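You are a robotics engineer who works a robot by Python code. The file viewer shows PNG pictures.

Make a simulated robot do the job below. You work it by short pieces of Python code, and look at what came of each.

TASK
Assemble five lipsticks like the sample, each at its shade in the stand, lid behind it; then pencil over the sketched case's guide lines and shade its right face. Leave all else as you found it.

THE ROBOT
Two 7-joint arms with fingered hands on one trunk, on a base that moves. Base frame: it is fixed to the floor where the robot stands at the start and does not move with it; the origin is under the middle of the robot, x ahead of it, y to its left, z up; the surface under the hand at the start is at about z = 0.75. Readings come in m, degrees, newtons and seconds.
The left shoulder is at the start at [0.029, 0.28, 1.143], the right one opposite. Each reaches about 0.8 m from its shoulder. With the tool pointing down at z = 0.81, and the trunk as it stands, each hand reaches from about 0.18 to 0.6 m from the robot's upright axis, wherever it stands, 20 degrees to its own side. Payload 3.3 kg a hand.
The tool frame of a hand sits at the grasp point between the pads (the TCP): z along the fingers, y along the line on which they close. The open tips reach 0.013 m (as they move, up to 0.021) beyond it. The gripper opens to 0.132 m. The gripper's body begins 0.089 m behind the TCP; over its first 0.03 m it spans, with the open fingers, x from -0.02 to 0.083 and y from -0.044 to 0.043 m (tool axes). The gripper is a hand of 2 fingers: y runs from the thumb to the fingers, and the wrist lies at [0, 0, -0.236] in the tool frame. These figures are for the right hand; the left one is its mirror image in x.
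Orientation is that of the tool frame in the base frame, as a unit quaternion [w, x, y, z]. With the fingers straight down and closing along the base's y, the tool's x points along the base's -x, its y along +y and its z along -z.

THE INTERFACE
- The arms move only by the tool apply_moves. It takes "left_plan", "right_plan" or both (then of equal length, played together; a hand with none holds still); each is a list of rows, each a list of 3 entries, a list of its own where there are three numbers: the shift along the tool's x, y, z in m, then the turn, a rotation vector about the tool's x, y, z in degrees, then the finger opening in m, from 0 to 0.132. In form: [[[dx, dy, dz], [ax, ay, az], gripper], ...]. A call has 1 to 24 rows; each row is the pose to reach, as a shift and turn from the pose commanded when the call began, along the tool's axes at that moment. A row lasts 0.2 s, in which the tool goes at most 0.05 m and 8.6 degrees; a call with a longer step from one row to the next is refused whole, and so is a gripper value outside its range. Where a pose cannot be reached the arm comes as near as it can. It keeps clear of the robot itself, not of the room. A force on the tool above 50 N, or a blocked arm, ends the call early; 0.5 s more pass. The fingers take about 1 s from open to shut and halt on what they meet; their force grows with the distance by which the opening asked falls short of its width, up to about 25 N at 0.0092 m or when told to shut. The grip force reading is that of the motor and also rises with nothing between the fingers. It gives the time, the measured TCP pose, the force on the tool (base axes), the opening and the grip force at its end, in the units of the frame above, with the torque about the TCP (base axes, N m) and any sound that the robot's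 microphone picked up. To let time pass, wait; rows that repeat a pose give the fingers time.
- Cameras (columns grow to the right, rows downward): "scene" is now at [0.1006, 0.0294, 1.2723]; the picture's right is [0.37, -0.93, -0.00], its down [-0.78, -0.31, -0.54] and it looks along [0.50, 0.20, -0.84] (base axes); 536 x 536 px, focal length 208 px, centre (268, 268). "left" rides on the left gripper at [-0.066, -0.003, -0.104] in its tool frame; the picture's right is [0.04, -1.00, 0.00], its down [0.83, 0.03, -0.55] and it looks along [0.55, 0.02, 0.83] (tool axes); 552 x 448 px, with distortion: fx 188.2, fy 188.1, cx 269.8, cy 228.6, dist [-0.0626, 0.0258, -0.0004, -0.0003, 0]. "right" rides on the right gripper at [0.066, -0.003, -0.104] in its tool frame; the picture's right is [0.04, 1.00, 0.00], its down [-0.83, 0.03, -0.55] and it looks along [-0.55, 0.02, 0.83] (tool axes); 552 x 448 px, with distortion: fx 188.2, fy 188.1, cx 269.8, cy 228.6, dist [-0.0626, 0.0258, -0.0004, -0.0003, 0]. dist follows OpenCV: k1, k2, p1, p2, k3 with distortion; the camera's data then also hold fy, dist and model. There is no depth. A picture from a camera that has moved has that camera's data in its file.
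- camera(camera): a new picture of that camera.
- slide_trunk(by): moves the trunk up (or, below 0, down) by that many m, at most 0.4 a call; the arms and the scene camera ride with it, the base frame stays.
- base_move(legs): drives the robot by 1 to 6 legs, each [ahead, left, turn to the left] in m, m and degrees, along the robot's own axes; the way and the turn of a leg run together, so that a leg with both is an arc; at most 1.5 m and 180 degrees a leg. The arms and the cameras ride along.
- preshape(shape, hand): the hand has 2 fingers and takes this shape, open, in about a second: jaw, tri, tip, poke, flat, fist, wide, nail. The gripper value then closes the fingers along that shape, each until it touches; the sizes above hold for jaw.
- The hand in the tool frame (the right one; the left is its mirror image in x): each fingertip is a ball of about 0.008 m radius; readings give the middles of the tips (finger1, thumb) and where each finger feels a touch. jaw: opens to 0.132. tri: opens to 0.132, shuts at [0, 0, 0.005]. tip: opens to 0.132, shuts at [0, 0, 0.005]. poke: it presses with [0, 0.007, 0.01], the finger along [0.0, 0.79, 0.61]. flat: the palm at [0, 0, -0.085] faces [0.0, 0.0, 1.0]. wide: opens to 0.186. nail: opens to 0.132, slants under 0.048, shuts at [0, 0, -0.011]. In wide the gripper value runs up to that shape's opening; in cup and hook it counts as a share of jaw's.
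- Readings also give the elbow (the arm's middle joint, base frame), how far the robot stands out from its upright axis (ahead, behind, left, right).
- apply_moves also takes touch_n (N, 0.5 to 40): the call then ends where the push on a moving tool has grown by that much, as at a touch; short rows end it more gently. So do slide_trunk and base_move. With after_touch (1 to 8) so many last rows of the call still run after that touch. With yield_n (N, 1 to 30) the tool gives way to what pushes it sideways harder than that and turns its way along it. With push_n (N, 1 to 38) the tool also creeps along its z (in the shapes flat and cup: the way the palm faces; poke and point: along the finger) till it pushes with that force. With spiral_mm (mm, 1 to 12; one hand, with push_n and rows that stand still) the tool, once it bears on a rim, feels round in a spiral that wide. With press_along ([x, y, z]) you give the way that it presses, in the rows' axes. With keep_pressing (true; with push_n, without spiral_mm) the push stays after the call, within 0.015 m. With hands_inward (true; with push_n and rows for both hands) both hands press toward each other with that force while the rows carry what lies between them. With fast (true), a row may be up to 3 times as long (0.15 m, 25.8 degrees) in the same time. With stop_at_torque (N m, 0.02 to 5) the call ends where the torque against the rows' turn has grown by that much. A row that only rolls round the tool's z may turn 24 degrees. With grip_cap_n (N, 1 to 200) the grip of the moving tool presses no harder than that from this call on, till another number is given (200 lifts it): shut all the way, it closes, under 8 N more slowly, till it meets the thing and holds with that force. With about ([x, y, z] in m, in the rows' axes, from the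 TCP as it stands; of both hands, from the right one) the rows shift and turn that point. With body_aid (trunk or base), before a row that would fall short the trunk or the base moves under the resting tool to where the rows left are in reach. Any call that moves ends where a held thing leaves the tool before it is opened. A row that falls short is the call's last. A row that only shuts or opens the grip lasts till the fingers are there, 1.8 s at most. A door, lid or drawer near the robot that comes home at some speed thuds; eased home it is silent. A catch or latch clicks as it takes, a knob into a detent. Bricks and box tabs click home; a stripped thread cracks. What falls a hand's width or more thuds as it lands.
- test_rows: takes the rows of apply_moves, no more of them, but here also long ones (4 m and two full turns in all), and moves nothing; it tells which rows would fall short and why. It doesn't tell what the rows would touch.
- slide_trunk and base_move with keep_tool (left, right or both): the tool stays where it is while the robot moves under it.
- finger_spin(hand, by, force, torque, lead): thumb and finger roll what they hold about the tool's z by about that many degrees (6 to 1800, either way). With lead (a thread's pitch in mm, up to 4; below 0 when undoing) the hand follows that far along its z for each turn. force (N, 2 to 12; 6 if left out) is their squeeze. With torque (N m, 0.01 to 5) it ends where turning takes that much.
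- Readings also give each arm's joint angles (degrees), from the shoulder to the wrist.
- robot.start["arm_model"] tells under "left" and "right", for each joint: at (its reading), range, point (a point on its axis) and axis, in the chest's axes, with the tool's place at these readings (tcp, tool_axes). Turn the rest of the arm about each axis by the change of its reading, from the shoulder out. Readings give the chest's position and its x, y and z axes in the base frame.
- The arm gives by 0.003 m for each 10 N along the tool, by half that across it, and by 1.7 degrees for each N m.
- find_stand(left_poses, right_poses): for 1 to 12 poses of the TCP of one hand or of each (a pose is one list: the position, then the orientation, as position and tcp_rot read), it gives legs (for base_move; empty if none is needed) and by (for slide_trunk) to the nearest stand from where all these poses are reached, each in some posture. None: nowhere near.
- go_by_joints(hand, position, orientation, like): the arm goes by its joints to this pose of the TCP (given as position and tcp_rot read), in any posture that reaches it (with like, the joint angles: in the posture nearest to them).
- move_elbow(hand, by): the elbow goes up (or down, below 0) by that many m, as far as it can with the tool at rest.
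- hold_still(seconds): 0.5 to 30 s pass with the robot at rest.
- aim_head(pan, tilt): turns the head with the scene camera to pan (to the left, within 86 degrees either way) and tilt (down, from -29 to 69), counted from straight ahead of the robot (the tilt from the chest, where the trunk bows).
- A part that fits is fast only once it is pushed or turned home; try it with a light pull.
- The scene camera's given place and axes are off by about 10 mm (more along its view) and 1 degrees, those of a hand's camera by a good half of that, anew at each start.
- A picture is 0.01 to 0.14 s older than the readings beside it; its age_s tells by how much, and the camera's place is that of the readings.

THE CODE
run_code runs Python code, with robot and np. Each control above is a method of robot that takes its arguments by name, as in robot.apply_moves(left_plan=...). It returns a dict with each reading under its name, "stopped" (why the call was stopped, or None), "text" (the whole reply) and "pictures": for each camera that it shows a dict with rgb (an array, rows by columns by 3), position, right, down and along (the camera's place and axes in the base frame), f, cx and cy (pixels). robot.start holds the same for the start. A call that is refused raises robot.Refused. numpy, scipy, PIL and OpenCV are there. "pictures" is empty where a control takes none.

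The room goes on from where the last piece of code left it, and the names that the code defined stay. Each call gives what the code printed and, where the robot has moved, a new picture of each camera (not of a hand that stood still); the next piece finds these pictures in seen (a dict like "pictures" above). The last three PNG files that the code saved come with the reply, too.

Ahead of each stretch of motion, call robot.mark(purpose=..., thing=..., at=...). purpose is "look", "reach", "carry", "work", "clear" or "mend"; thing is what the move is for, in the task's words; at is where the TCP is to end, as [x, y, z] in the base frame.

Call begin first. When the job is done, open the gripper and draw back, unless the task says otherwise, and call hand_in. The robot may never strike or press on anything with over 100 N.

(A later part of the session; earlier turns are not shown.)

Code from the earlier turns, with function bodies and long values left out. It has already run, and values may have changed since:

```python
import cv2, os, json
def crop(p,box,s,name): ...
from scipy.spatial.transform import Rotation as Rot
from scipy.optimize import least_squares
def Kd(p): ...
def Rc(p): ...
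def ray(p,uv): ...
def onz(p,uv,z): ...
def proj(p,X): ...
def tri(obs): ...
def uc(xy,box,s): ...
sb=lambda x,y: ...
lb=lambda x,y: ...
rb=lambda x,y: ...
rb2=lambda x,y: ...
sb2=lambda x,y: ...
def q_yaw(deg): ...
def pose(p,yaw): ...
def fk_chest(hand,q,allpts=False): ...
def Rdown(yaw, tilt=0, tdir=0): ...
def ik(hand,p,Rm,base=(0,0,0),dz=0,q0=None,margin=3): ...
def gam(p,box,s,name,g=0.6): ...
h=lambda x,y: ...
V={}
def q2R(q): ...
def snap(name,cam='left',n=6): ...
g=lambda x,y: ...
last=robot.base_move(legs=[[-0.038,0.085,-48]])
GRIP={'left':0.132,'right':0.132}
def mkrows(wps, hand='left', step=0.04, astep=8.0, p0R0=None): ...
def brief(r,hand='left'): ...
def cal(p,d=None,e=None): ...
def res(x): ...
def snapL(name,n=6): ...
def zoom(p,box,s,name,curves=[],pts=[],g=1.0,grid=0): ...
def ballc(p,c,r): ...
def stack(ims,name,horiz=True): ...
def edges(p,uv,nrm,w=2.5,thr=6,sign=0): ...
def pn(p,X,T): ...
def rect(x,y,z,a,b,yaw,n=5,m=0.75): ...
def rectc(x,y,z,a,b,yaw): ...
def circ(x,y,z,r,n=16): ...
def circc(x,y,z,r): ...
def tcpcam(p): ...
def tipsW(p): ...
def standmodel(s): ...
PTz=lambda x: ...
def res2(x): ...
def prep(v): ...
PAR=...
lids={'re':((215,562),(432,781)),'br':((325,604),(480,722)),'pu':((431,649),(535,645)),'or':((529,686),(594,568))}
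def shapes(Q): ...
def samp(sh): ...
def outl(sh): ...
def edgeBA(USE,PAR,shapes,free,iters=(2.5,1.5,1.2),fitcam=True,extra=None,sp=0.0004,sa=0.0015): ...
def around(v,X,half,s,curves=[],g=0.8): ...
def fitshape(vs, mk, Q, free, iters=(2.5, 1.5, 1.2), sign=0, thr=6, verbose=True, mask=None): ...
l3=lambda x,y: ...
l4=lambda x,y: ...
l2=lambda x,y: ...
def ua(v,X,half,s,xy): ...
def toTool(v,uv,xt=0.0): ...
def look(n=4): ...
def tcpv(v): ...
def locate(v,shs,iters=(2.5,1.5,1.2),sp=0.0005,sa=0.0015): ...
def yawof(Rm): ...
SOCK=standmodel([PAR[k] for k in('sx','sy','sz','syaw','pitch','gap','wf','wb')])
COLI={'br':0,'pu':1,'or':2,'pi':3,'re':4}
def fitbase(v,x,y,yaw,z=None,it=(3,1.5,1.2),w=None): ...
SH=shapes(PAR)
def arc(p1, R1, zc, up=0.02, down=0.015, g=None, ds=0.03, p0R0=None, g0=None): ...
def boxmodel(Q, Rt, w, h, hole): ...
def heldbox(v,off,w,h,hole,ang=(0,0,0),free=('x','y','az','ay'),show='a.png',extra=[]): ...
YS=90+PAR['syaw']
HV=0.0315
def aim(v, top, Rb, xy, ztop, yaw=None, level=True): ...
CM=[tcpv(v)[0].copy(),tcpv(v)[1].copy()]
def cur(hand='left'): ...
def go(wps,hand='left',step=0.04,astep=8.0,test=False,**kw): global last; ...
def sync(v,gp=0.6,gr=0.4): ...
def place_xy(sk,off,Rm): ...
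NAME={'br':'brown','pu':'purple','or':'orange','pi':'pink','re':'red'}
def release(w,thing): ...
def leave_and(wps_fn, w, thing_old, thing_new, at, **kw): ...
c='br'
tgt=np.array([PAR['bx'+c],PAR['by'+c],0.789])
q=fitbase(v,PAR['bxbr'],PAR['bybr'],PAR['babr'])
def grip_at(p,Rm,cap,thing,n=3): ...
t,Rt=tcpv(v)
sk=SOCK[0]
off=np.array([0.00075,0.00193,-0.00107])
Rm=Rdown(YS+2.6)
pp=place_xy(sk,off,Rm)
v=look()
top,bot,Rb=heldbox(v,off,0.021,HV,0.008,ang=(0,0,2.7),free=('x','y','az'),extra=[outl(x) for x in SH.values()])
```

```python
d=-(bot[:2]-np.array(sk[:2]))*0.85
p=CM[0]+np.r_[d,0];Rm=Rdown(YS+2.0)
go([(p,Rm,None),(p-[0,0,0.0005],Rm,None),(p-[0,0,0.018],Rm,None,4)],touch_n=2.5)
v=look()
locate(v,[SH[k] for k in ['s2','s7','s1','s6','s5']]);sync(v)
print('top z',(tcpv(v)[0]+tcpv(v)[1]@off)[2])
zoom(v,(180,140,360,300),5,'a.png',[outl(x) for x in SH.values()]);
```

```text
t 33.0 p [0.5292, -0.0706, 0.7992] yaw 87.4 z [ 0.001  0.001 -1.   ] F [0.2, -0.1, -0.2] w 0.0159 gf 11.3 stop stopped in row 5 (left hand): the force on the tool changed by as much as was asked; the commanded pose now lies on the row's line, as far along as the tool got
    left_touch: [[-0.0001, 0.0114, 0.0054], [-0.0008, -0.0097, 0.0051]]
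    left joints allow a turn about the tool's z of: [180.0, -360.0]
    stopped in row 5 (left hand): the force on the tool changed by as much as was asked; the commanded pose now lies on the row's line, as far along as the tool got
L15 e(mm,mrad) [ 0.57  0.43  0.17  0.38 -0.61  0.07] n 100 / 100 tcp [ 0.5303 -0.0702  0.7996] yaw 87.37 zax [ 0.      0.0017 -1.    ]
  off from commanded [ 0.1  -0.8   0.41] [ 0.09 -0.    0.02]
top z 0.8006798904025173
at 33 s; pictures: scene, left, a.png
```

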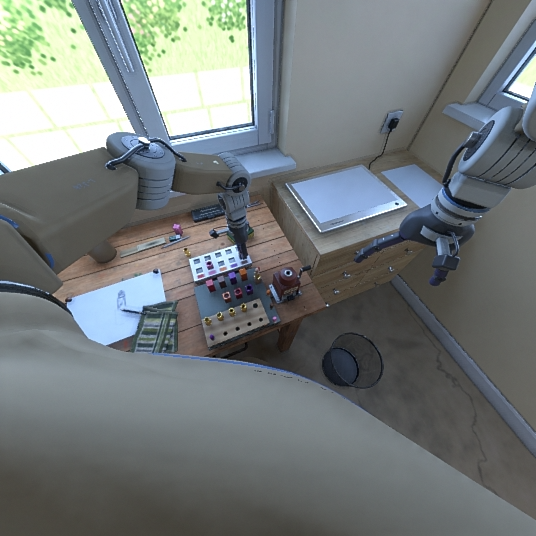

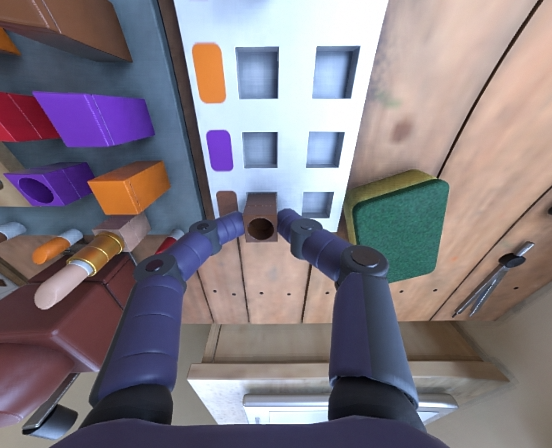

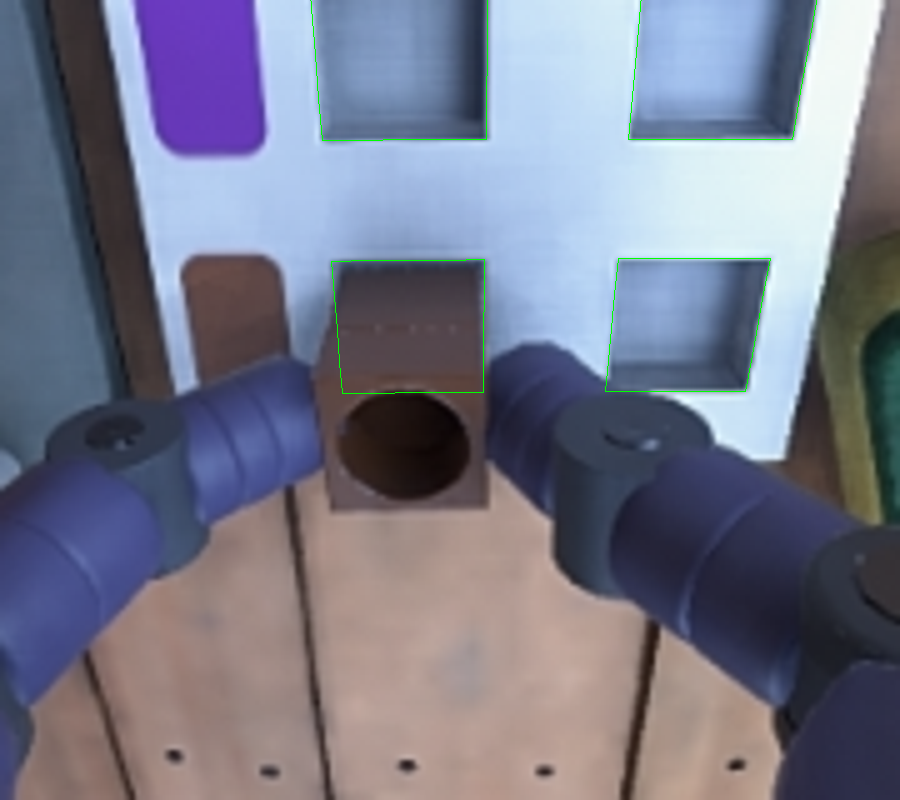

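```python
def boxw(x,y,z,w,h,yaw):
    a=rectc(x,y,z,w,w,yaw);b=rectc(x,y,z-h,w,w,yaw)
    return [a,b]+[np.array([a[i],b[i]]) for i in (0,5,10,15)]
bw=sum([boxw(PAR['bx'+c],PAR['by'+c],0.791,0.021,0.0315,PAR['ba'+c]) for c in ['or','re','pu']],[])
stack([stack([around('L11',[0.391,-0.036,0.775],30,9,cv),around('L8',[0.397,0.039,0.775],30,9,cv)],'a.png') for cv in ([],bw)],'a.png',False)
lw=sum([boxw(PAR['lx'+c],PAR['ly'+c],PAR['zl'],0.0206,0.0453,PAR['la'+c]) for c in lids],[])
stack([stack([around('L11',[0.4486,-0.041,0.78],45,6,cv),around('L10',[0.457,0.072,0.78],50,5.4,cv)],'b.png') for cv in ([],lw)],'b.png',False);
```

```text
at 33 s; pictures: a.png, b.png
```

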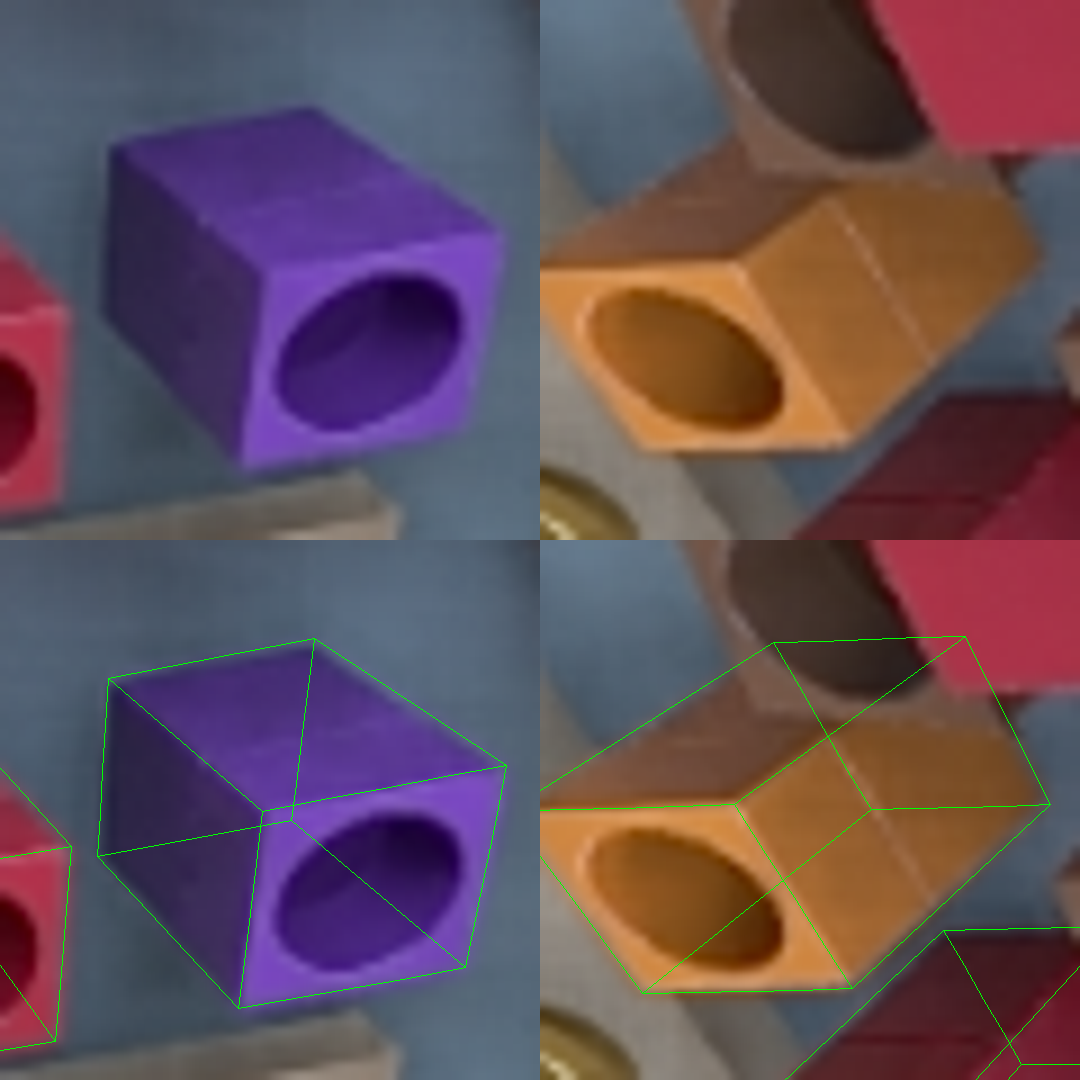

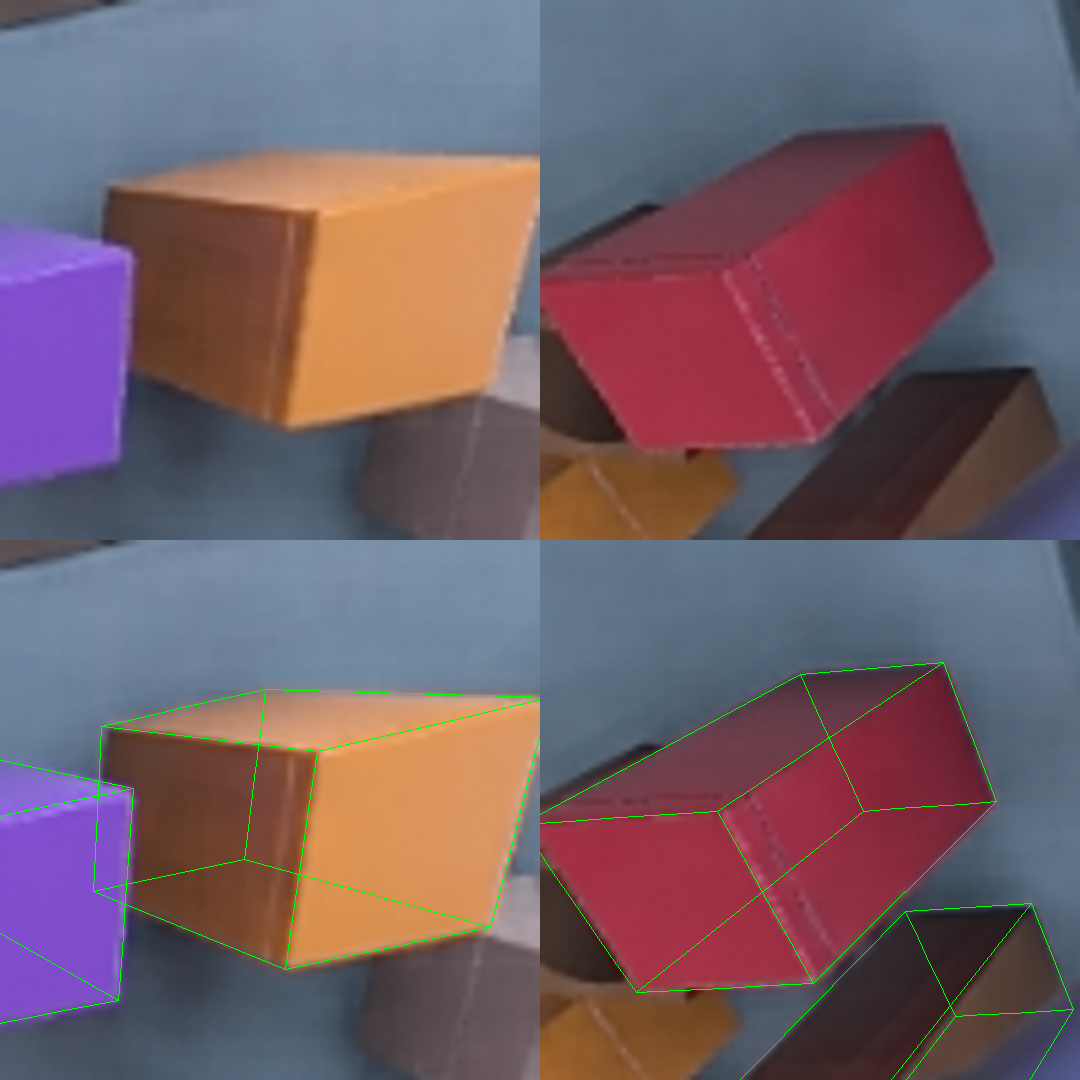

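```python
p=CM[0]+[0.0002,0.0012,0]
robot.mark(purpose='mend',thing='brown lipstick base',at=[p[0],p[1],0.791])
go([(p+[0,0,0.002],Rm,None),(p+[0,0,0.002],Rm,None),(p-[0,0,0.014],Rm,None,4)],touch_n=3.0)
v=look()
locate(v,[SH[k] for k in ['s2','s7','s1','s6','s5']]);sync(v)
print('top z',(tcpv(v)[0]+tcpv(v)[1]@off)[2])
zoom(v,(180,140,360,300),5,'a.png',[outl(x) for x in SH.values()]);
```

```text
t 35.0 p [0.531, -0.0691, 0.7902] yaw 87.2 z [ 0.001  0.001 -1.   ] F [-0.8, 0.4, 0.8] w 0.0159 gf 12.1 stop stopped in row 6 (left hand): the force on the tool changed by as much as was asked; the commanded pose now lies on the row's line, as far along as the tool got
    left_touch: [[0.0, 0.0107, 0.0052], [0.0001, -0.0097, 0.0051]]
    left joints allow a turn about the tool's z of: [180.0, -360.0]
    stopped in row 6 (left hand): the force on the tool changed by as much as was asked; the commanded pose now lies on the row's line, as far along as the tool got
L16 e(mm,mrad) [-0.08  0.27  0.1   0.14  0.24  0.66] n 96 / 100 tcp [ 0.5308 -0.0687  0.7906] yaw 87.27 zax [ 0.0004  0.0024 -1.    ]
  off from commanded [ 0.27 -0.04  0.43] [ 0.14 -0.02 -0.08]
top z 0.7916985894989272
at 35 s; pictures: scene, left, a.png
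```

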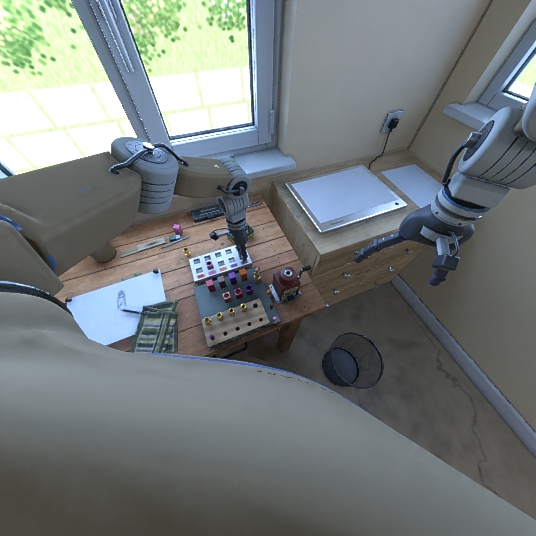

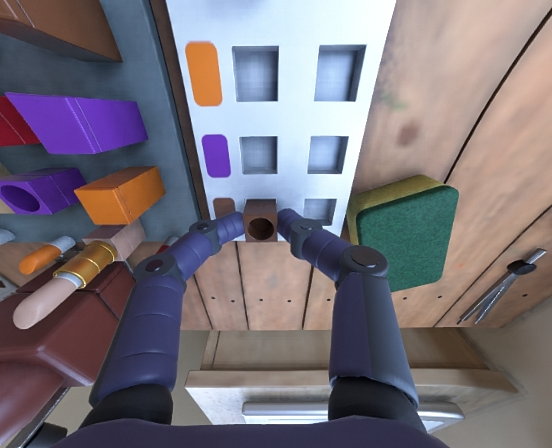

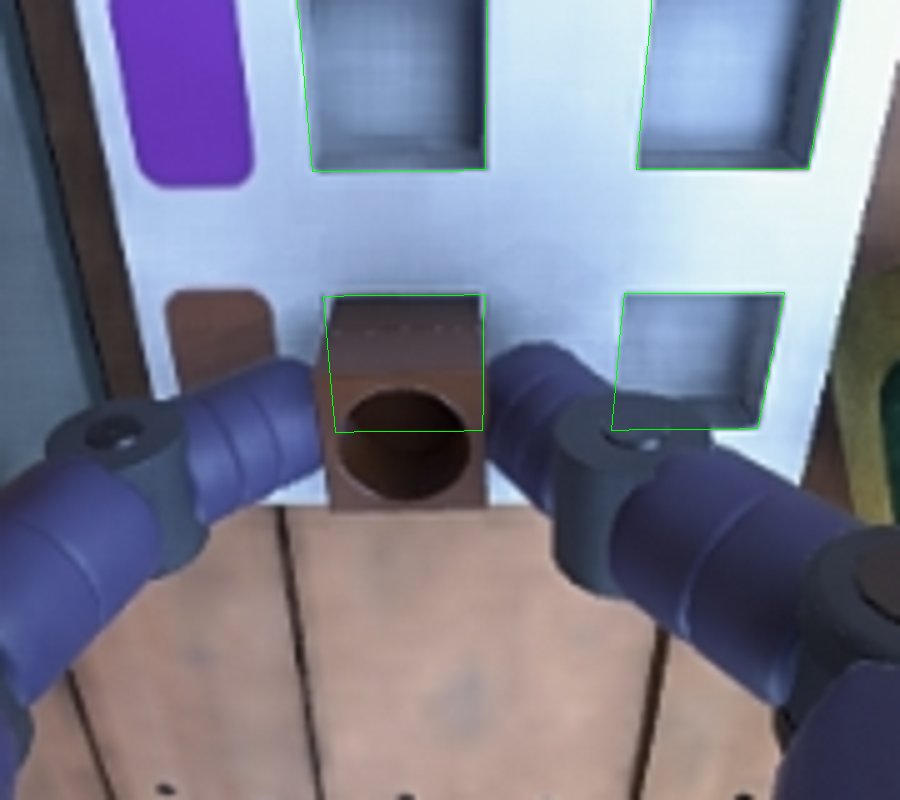

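```python
MASK=np.zeros((448,552),np.uint8)
for poly in [[(250,224),(240,206),(222,206),(183,217),(124,258),(80,400),(178,400),(186,292),(218,248),(245,240)],[(275,222),(283,204),(300,202),(337,218),(404,252),(428,400),(325,400),(326,278),(295,252)],[(0,392),(552,392),(552,448),(0,448)]]:
    cv2.fillPoly(MASK,[np.array(poly,np.int32)],1)
def free_px(u,held=False):
    ui=np.round(u).astype(int);ok=(ui[:,0]>3)&(ui[:,0]<548)&(ui[:,1]>3)&(ui[:,1]<444)
    ok&=MASK[np.clip(ui[:,1],0,447),np.clip(ui[:,0],0,551)]==0
    if held: ok&=~((ui[:,0]>238)&(ui[:,0]<286)&(ui[:,1]>178)&(ui[:,1]<256))
    return ok
REF={k:SH[k] for k in ['s1','s2','s4','s5','s6','s7','s8','s9','h2','h3','h4','h5','sl5','lre','lbr','lpu','lor']}
def locate(v,shs=None,held=False,iters=(2.5,1.5,1.2),sp=0.0006,sa=0.002):
    shs=list(REF.values()) if shs is None else shs
    XT=[samp(x) for x in shs];X=np.vstack([a for a,b in XT]);T=np.vstack([b for a,b in XT]);ev=np.zeros(6)
    p=cal(v,None,ev);cc=(X-p['position'])@Rc(p);m=(cc[:,2]>0.03)&(np.abs(cc[:,0])<1.6*cc[:,2])&(np.abs(cc[:,1])<1.4*cc[:,2]);X,T=X[m],T[m]
    m=free_px(proj(p,X),held);X,T=X[m],T[m]
    for w in iters:
        p=cal(v,None,ev);u,n=pn(p,X,T);e,ok=edges(p,u,n,w)
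        def f(x):
            r_=(((proj(cal(v,None,x),X)-e)*n).sum(1))[ok]/0.3
            return np.r_[np.sign(r_)*np.sqrt(np.log1p(r_*r_))*0.5,x[:3]/sp,x[3:]/sa]
        s=least_squares(f,ev,x_scale=0.001);ev=s.x
    V[v]['e']=ev
    print(' ',v,'e',(ev*1000).round(1),'n',ok.sum(),'/',len(ok),'tcp',tcpv(v)[0],'yaw %.2f'%yawof(tcpv(v)[1]))
def brief(r,hand='left'):
    Rm=q2R(r[hand+'_tcp_rot']);yaw=np.degrees(np.arctan2(-Rm[1,0],-Rm[0,0]))
    print('t',r['time'],'p',r[hand+'_position'],'yaw %.1f'%yaw,'F',r[hand+'_contact_force'],'w',r[hand+'_gripper_width'],'gf',r[hand+'_gripper_force'],'STOP '+r['stopped'][:75] if r['stopped'] else '',r.get(hand+'_touch',''))
    known=('time','left_','right_','trunk travel','robot x','stands out','chest','head pan','left joints allow','right joints allow','stopped in')
    for l in r['text'].split('\n'):
        if not l.startswith(known): print('    >>',l)
def base_pick(c,old):
    tgt=np.array([PAR['bx'+c],PAR['by'+c],0.789]);thing=NAME[c]+' lipstick base'
    leave_and(lambda:arc(tgt+[0,0,0.03],Rdown(90+PAR['ba'+c]),0.835,up=0.015),0.029,old,thing,tgt)
    v=look();locate(v);sync(v,0.0,0.3)
    q=fitbase(v,PAR['bx'+c],PAR['by'+c],PAR['ba'+c])
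    zoom(v,(100,60,460,330),3,'a.png',[outl(x) for x in REF.values()]+[rectc(q['x'],q['y'],q['z'],.021,.021,q['a'])])
    return q
q=base_pick('pu','brown lipstick base')
```

```text
t 36.0 p [0.5313, -0.0688, 0.7902] yaw 87.4 F [-0.2, 0.0, -0.6] w 0.0294 gf 0.0  
t 38.6 p [0.3929, -0.0364, 0.8175] yaw 85.9 F [0.7, -0.3, -0.8] w 0.0293 gf 0.0  
  L17 e [ 0.6  0.6  1.3  0.5 -0.9  0.1] n 195 / 214 tcp [ 0.3929 -0.0356  0.8179] yaw 85.90
  off from commanded [ 1.92  0.62 -1.08] [-0.05 -0.31  0.08]
{'x': 0.3908, 'y': -0.0361, 'a': -4.0542} n 36 med 0.16
at 39 s; pictures: scene, left, a.png
```

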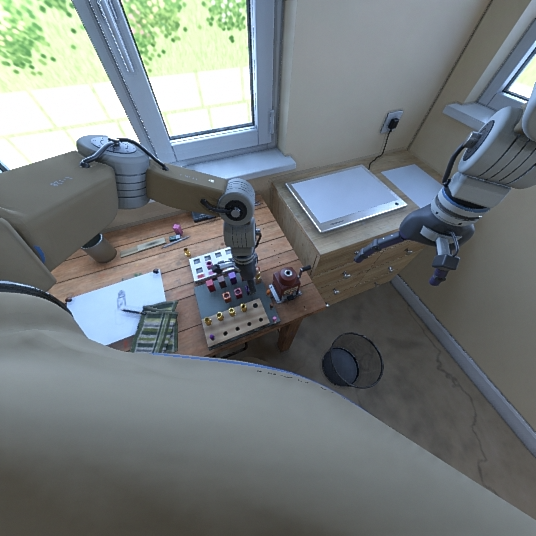

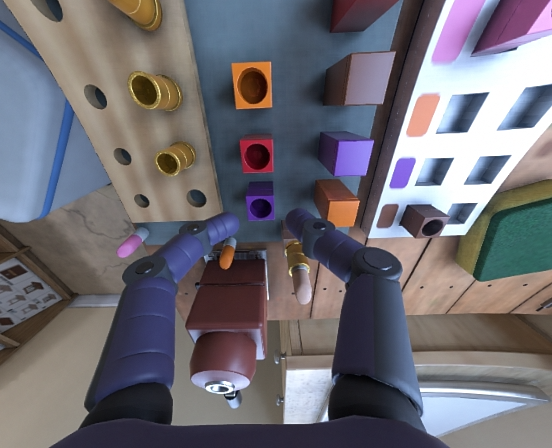

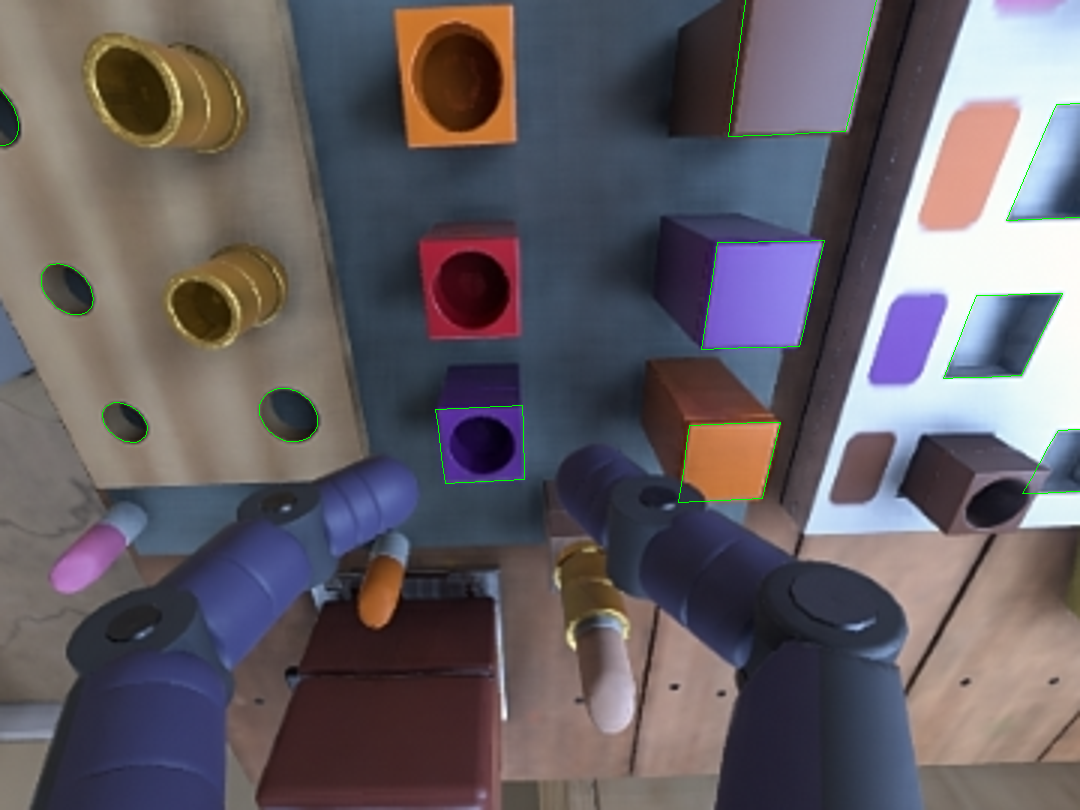

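```python
def box_grip(q,thing,zt,zg,w,h,hole,cap=12):
    grip_at([q['x'],q['y'],zg],Rdown(90+q['a']),cap,thing)
    v=look();locate(v,held=True);sync(v,0.8)
    t,Rt=tcpv(v);off=Rt.T@(np.array([q['x'],q['y'],zt])-t)
    top,bot,Rb=heldbox(v,off,w,h,hole,show='b.png');return Rt.T@(top-t),np.degrees(Rot.from_matrix(Rt.T@Rb).as_rotvec())
def box_carry(sk,off,ang,thing,w,h,hole,zc,hov=0.010):
    Rm=Rdown(YS+ang[2]*0.7);pp=place_xy(sk,off,Rm);zh=0.7708+hov+h+off[2]
    robot.mark(purpose='carry',thing=thing,at=[pp[0],pp[1],0.7605+h+off[2]])
    go(arc(pp+[0,0,zh],Rm,zc,up=0.006,down=0.012))
    v=look();locate(v,held=True);sync(v,0.0,0.3)
    t,Rt=tcpv(v);top,bot,Rb=heldbox(v,off,w,h,hole,ang=(0,0,ang[2]),extra=[outl(x) for x in REF.values()])
    return Rt.T@(top-t),np.degrees(Rot.from_matrix(Rt.T@Rb).as_rotvec())
def box_insert(sk,off,az,h,touch=3.0):
    Rm=Rdown(YS+az);pp=place_xy(sk,off,Rm);z0=CM[0][2];zf=0.7605+h+off[2]
    go([(pp+[0,0,z0-0.002],Rm,None),(pp+[0,0,zf-0.004],Rm,None,5)],touch_n=touch)
    v=look();locate(v,held=True);sync(v,0.8)
    t,Rt=tcpv(v);top=t+Rt@off;print('bottom z %.4f'%(top[2]-h),'xy err',((top[:2]-sk[:2])*1000).round(2))
    zoom(v,(180,140,360,300),5,'c.png',[outl(x) for x in REF.values()]);return top[2]-h<0.763
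sync(v if False else 'L17',0.4,0)
def base_place(c,q):
    thing=NAME[c]+' lipstick base';sk=SOCK[COLI[c]]
    off,ang=box_grip(q,thing,0.791,0.789,0.0207,HV,0.008)
    assert 0.013<last['left_gripper_width']<0.02 and not last['stopped']
    off2,ang2=box_carry(sk,off,ang,thing,0.0207,HV,0.008,0.85);print(off*1000,ang,off2*1000,ang2)
    assert np.linalg.norm(off2-off)<0.0012 and abs(ang2[1])<2.5
    ok=box_insert(sk,(off+off2*2)/3,(ang[2]+ang2[2])*0.35,HV);REF.pop('s%d'%COLI[c],None);return ok,off2
ok,off=base_place('pu',q);print(ok)
```

```text
off from commanded [ 1.92  0.62 -1.08] [-0.03 -0.22  0.05]
t 40.8 p [0.392, -0.0353, 0.788] yaw 85.9 F [-0.1, -0.9, 0.4] w 0.0186 gf 12.3  [[-0.0009, 0.0128, 0.0046], [0.0001, -0.0093, 0.004]]
  L18 e [ 0.3  0.6 -0.3  1.4 -0.   0.1] n 157 / 174 tcp [ 0.3917 -0.0354  0.7877] yaw 85.89
  off from commanded [ 0.89  0.69 -1.3 ] [-0.05 -0.29 -0.05]
{'x': 0.3897, 'y': -0.0364, 'az': 0.1076, 'ay': -0.074} n 52 med 0.17
top in tool [ 1.06  1.92 -3.31] bottom [ 0.3899 -0.0363  0.7595] yaw -4.21 axis [ 0.0052  0.0005 -1.    ]
t 43.8 p [0.5336, -0.0314, 0.8072] yaw 85.2 F [-0.3, -0.4, -1.1] w 0.0185 gf 11.8  [[-0.0001, 0.0115, 0.0051], [0.0, -0.0091, 0.0041]]
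  L19 e [ 0.1  0.5  0.5  1.3 -0.3  0.8] n 143 / 147 tcp [ 0.5335 -0.0309  0.8079] yaw 85.31
  off from commanded [-0.96 -2.16 -1.07] [-0.04  0.18 -0.11]
{'x': 0.5316, 'y': -0.0319, 'az': 1.1867, 'ay': -0.0875} n 42 med 0.22
top in tool [ 1.19  1.79 -3.31] bottom [ 0.5315 -0.0319  0.7797] yaw -5.87 axis [-0.0031  0.0009 -1.    ]
[ 1.0645  1.9231 -3.3093] [ 0.     -0.074   0.1076] [ 1.1916  1.7868 -3.3096] [ 0.     -0.0875  1.1867]
t 45.7 p [0.5335, -0.0283, 0.7889] yaw 85.9 F [1.2, 0.3, 0.5] w 0.019 gf 11.7 STOP stopped in row 6 (left hand): the force on the tool changed by as much as w [[-0.0007, 0.0121, 0.0047], [-0.0001, -0.0093, 0.0038]]
  L20 e [-0.3  0.8 -0.2  2.1  0.1  0.1] n 137 / 137 tcp [ 0.5333 -0.0284  0.7892] yaw 85.80
  off from commanded [-1.05  0.25  0.25] [-0.02  0.26  0.  ]
bottom z 0.7610 xy err [-1.04  0.25]
True
at 46 s; pictures: scene, left, b.png, a.png, c.png
```

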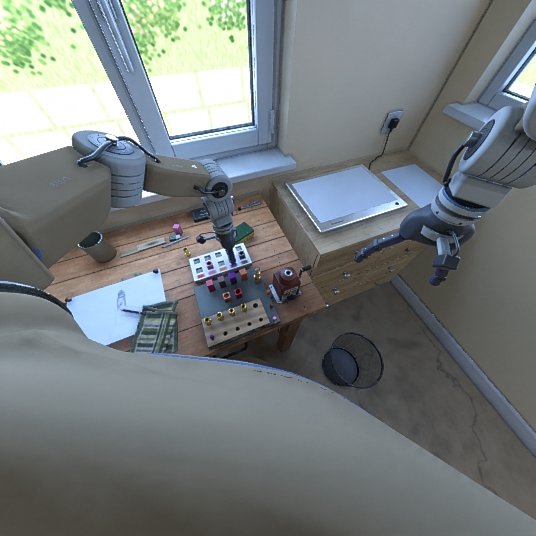

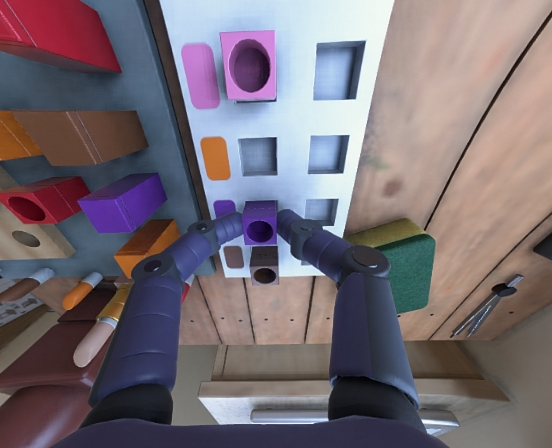

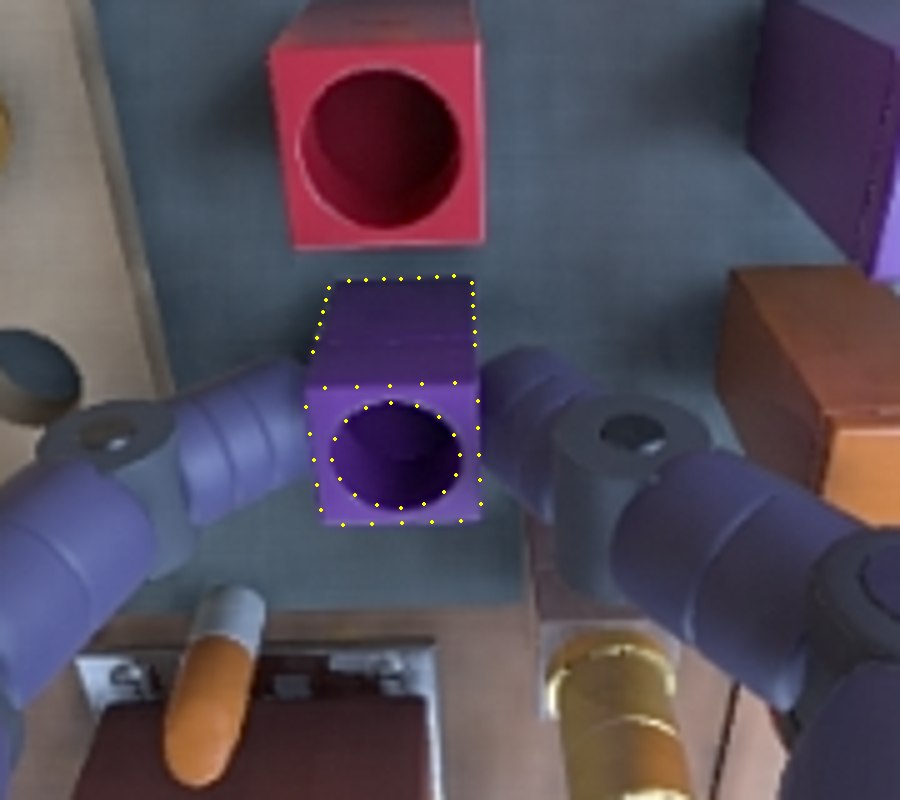

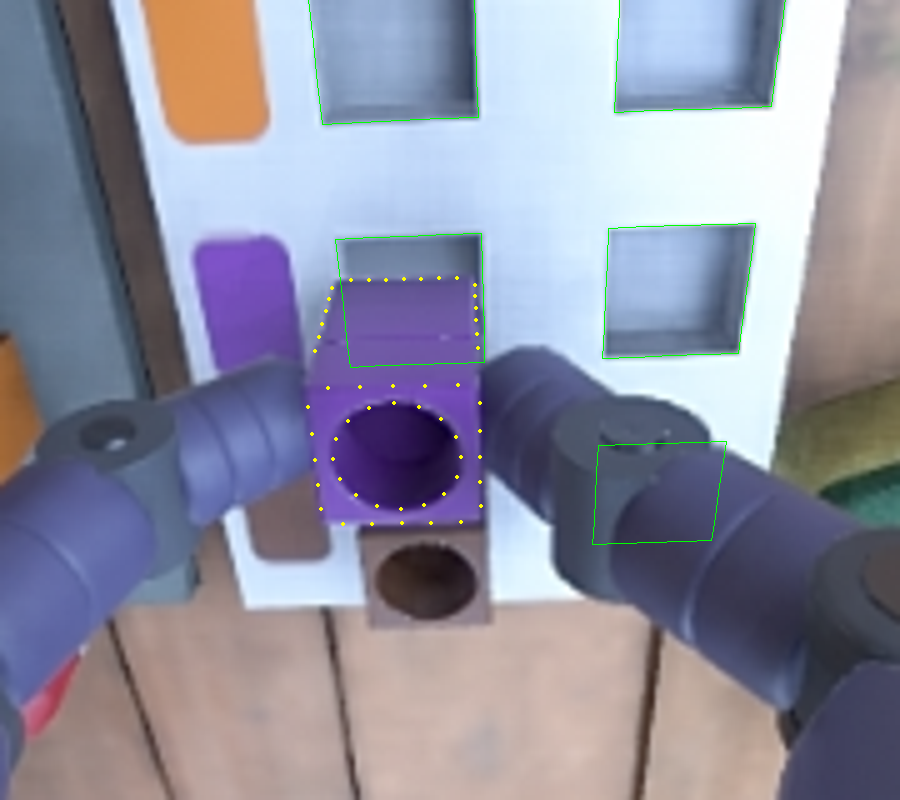

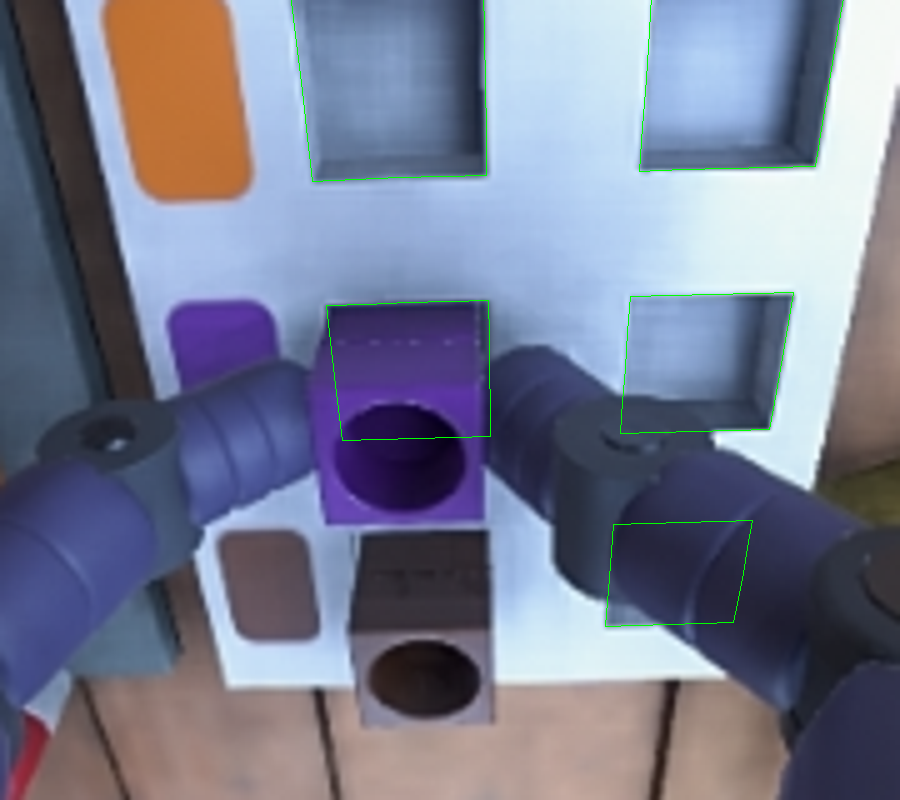

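```python
OFFS={'stand':np.zeros(3),'tray':np.array([0.0006,0.0,-0.0005])};ZONE=['stand']
def zone(z,like=None):
    if z not in OFFS: OFFS[z]=OFFS[like or ZONE[0]].copy()
    CM[0]=CM[0]+OFFS[z]-OFFS[ZONE[0]];ZONE[0]=z
def sync(v,gp=0.6,gr=0.1):
    t,Rt=tcpv(v);d=t-CM[0];r_=Rot.from_matrix(Rt@CM[1].T).as_rotvec()
    print('  off from commanded',(d*1000).round(2),np.degrees(r_).round(2))
    CM[0]=CM[0]+gp*d;OFFS[ZONE[0]]=OFFS[ZONE[0]]+gp*d;CM[1]=Rot.from_rotvec(min(gr,0.1)*r_).as_matrix()@CM[1]
def leave_and(wps_fn,w,thing_old,thing_new,at,z='tray',**kw):
    robot.mark(purpose='clear',thing=thing_old,at=(CM[0]).tolist());GRIP['left']=w
    go([(None,None,w)]);zone(z)
    robot.mark(purpose='reach',thing=thing_new,at=[float(a) for a in at])
    return go(wps_fn(),**kw)
def box_carry(sk,off,ang,thing,w,h,hole,zc,hov=0.010):
    zone('stand');Rm=Rdown(YS+ang[2]*0.7);pp=place_xy(sk,off,Rm);zh=0.7708+hov+h+off[2]
    robot.mark(purpose='carry',thing=thing,at=[pp[0],pp[1],0.7605+h+off[2]])
    go(arc(pp+[0,0,zh],Rm,zc,up=0.006,down=0.012))
    v=look();locate(v,held=True);sync(v,0.0,0.1)
    t,Rt=tcpv(v);top,bot,Rb=heldbox(v,off,w,h,hole,ang=(0,0,ang[2]),extra=[outl(x) for x in REF.values()])
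    return Rt.T@(top-t),np.degrees(Rot.from_matrix(Rt.T@Rb).as_rotvec())
def base_full(c,old):
    q=base_pick(c,old)
    assert np.hypot(q['x']-PAR['bx'+c],q['y']-PAR['by'+c])<0.0012
    return base_place(c,q)
# check first, from the last picture, that the red base is still there
fitbase('L18',PAR['bxre'],PAR['byre'],PAR['bare'])
q=base_pick('re','purple lipstick base')
```

```text
{'x': 0.3938, 'y': 0.0015, 'a': -4.4156} n 36 med 0.24
t 46.9 p [0.5334, -0.03, 0.789] yaw 85.9 F [-0.2, -0.4, -0.3] w 0.0296 gf 0.1  
t 49.0 p [0.3925, -0.0003, 0.8201] yaw 85.1 F [0.6, 0.2, -0.5] w 0.03 gf 0.1  
  L21 e [ 0.7  1.1  0.1  1.1 -2.6  2. ] n 193 / 210 tcp [0.3931 0.0014 0.8202] yaw 84.87
  off from commanded [-0.88 -0.21  1.17] [-0.11  0.01  0.21]
{'x': 0.3937, 'y': 0.0017, 'a': -5.6644} n 34 med 0.18
at 49 s; pictures: scene, left, a.png
```

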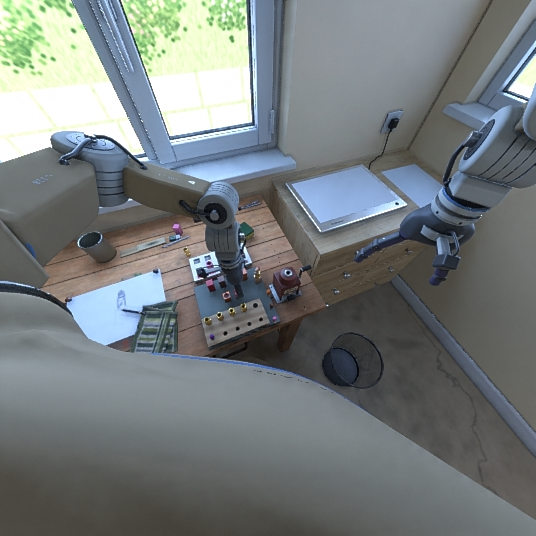

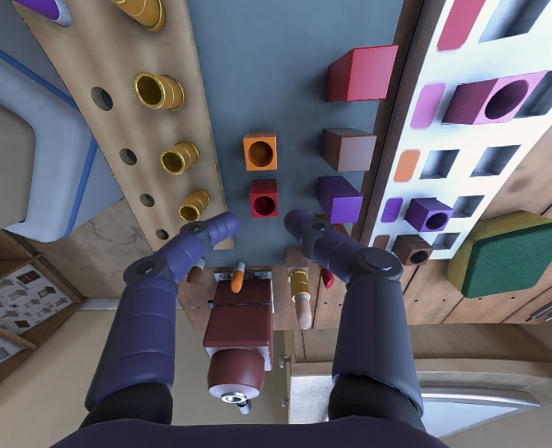

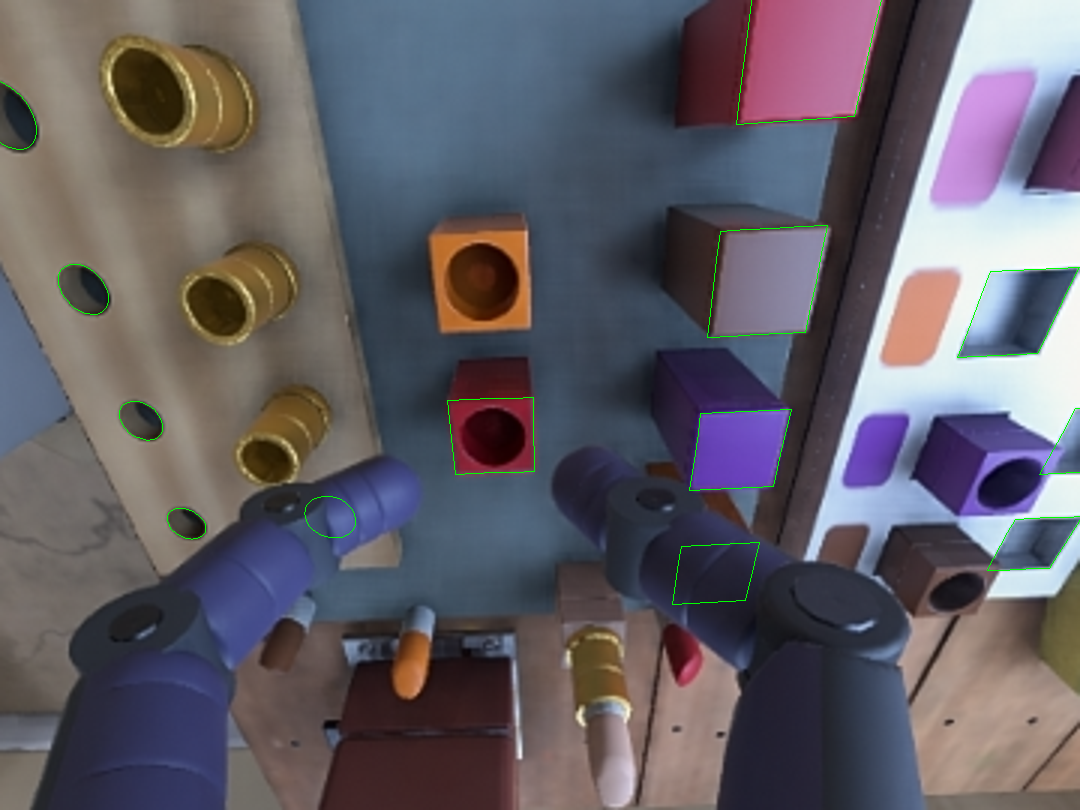

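```python
q['a']=-4.8
ok,off=base_place('re',q);print(ok)
if ok:
    q=base_pick('or','red lipstick base');print(np.hypot(q['x']-PAR['bxor'],q['y']-PAR['byor']))
```

```text
t 51.2 p [0.393, 0.0007, 0.7891] yaw 85.4 F [-0.2, 0.1, 0.2] w 0.0199 gf 11.9  [[-0.0006, 0.0104, 0.0041], [0.0003, -0.0095, 0.0042]]
  L22 e [-0.3  0.5 -0.5 -0.4 -1.3  1.9] n 140 / 166 tcp [0.3927 0.0007 0.7886] yaw 85.33
  off from commanded [-1.02 -1.05 -0.38] [0.04 0.13 0.13]
{'x': 0.3921, 'y': 0.0012, 'az': 1.3571, 'ay': -0.1279} n 53 med 0.22
top in tool [-0.53  0.6  -2.38] bottom [0.392  0.0013 0.7595] yaw -6.03 axis [-0.0021  0.0029 -1.    ]
t 53.8 p [0.5419, 0.0897, 0.81] yaw 86.2 F [0.6, 0.4, -1.3] w 0.0199 gf 11.8  [[-0.0002, 0.0106, 0.0047], [0.0004, -0.01, 0.0032]]
  L23 e [ 0.4 -0.  -0.1  1.6  0.8  2.2] n 155 / 176 tcp [0.5418 0.0891 0.8096] yaw 86.25
  off from commanded [-0.88  0.07 -0.28] [ 0.04 -0.09 -0.04]
{'x': 0.5415, 'y': 0.0894, 'az': 1.7542, 'ay': -0.4405} n 53 med 0.32
top in tool [-0.22  0.39 -2.38] bottom [0.5415 0.0896 0.7805] yaw -5.50 axis [ 0.0022  0.0083 -1.    ]
[-0.5322  0.5996 -2.3815] [-0.     -0.1279  1.3571] [-0.2166  0.3851 -2.3814] [ 0.     -0.4405  1.7542]
t 55.8 p [0.5428, 0.0884, 0.7895] yaw 86.3 F [0.3, -0.5, 0.9] w 0.0199 gf 11.6 STOP stopped in row 6 (left hand): the force on the tool changed by as much as w [[-0.0002, 0.0103, 0.004], [-0.0009, -0.0113, 0.004]]
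  L24 e [ 0.2  0.7  0.7 -0.6  2.2  0.1] n 135 / 161 tcp [0.542  0.0887 0.7892] yaw 86.28
  off from commanded [-0.53 -0.6  -0.26] [-0.14 -0.17 -0.16]
bottom z 0.7601 xy err [-0.54 -0.59]
True
t 56.9 p [0.5426, 0.0887, 0.7891] yaw 86.3 F [-0.5, 0.4, 0.0] w 0.0289 gf 0.0  
t 59.0 p [0.3952, 0.0403, 0.8195] yaw 85.4 F [0.4, 0.6, -0.5] w 0.0287 gf 0.0  
  L25 e [ 0.1  0.1 -0.2 -0.2 -1.1  2. ] n 190 / 203 tcp [0.3954 0.0398 0.8193] yaw 85.43
  off from commanded [-1.77  0.43  0.3 ] [-0.09  0.15  0.43]
{'x': 0.3967, 'y': 0.0395, 'a': -4.7851} n 36 med 0.16
0.00045798436022946457
at 59 s; pictures: scene, left, b.png, c.png, a.png
```

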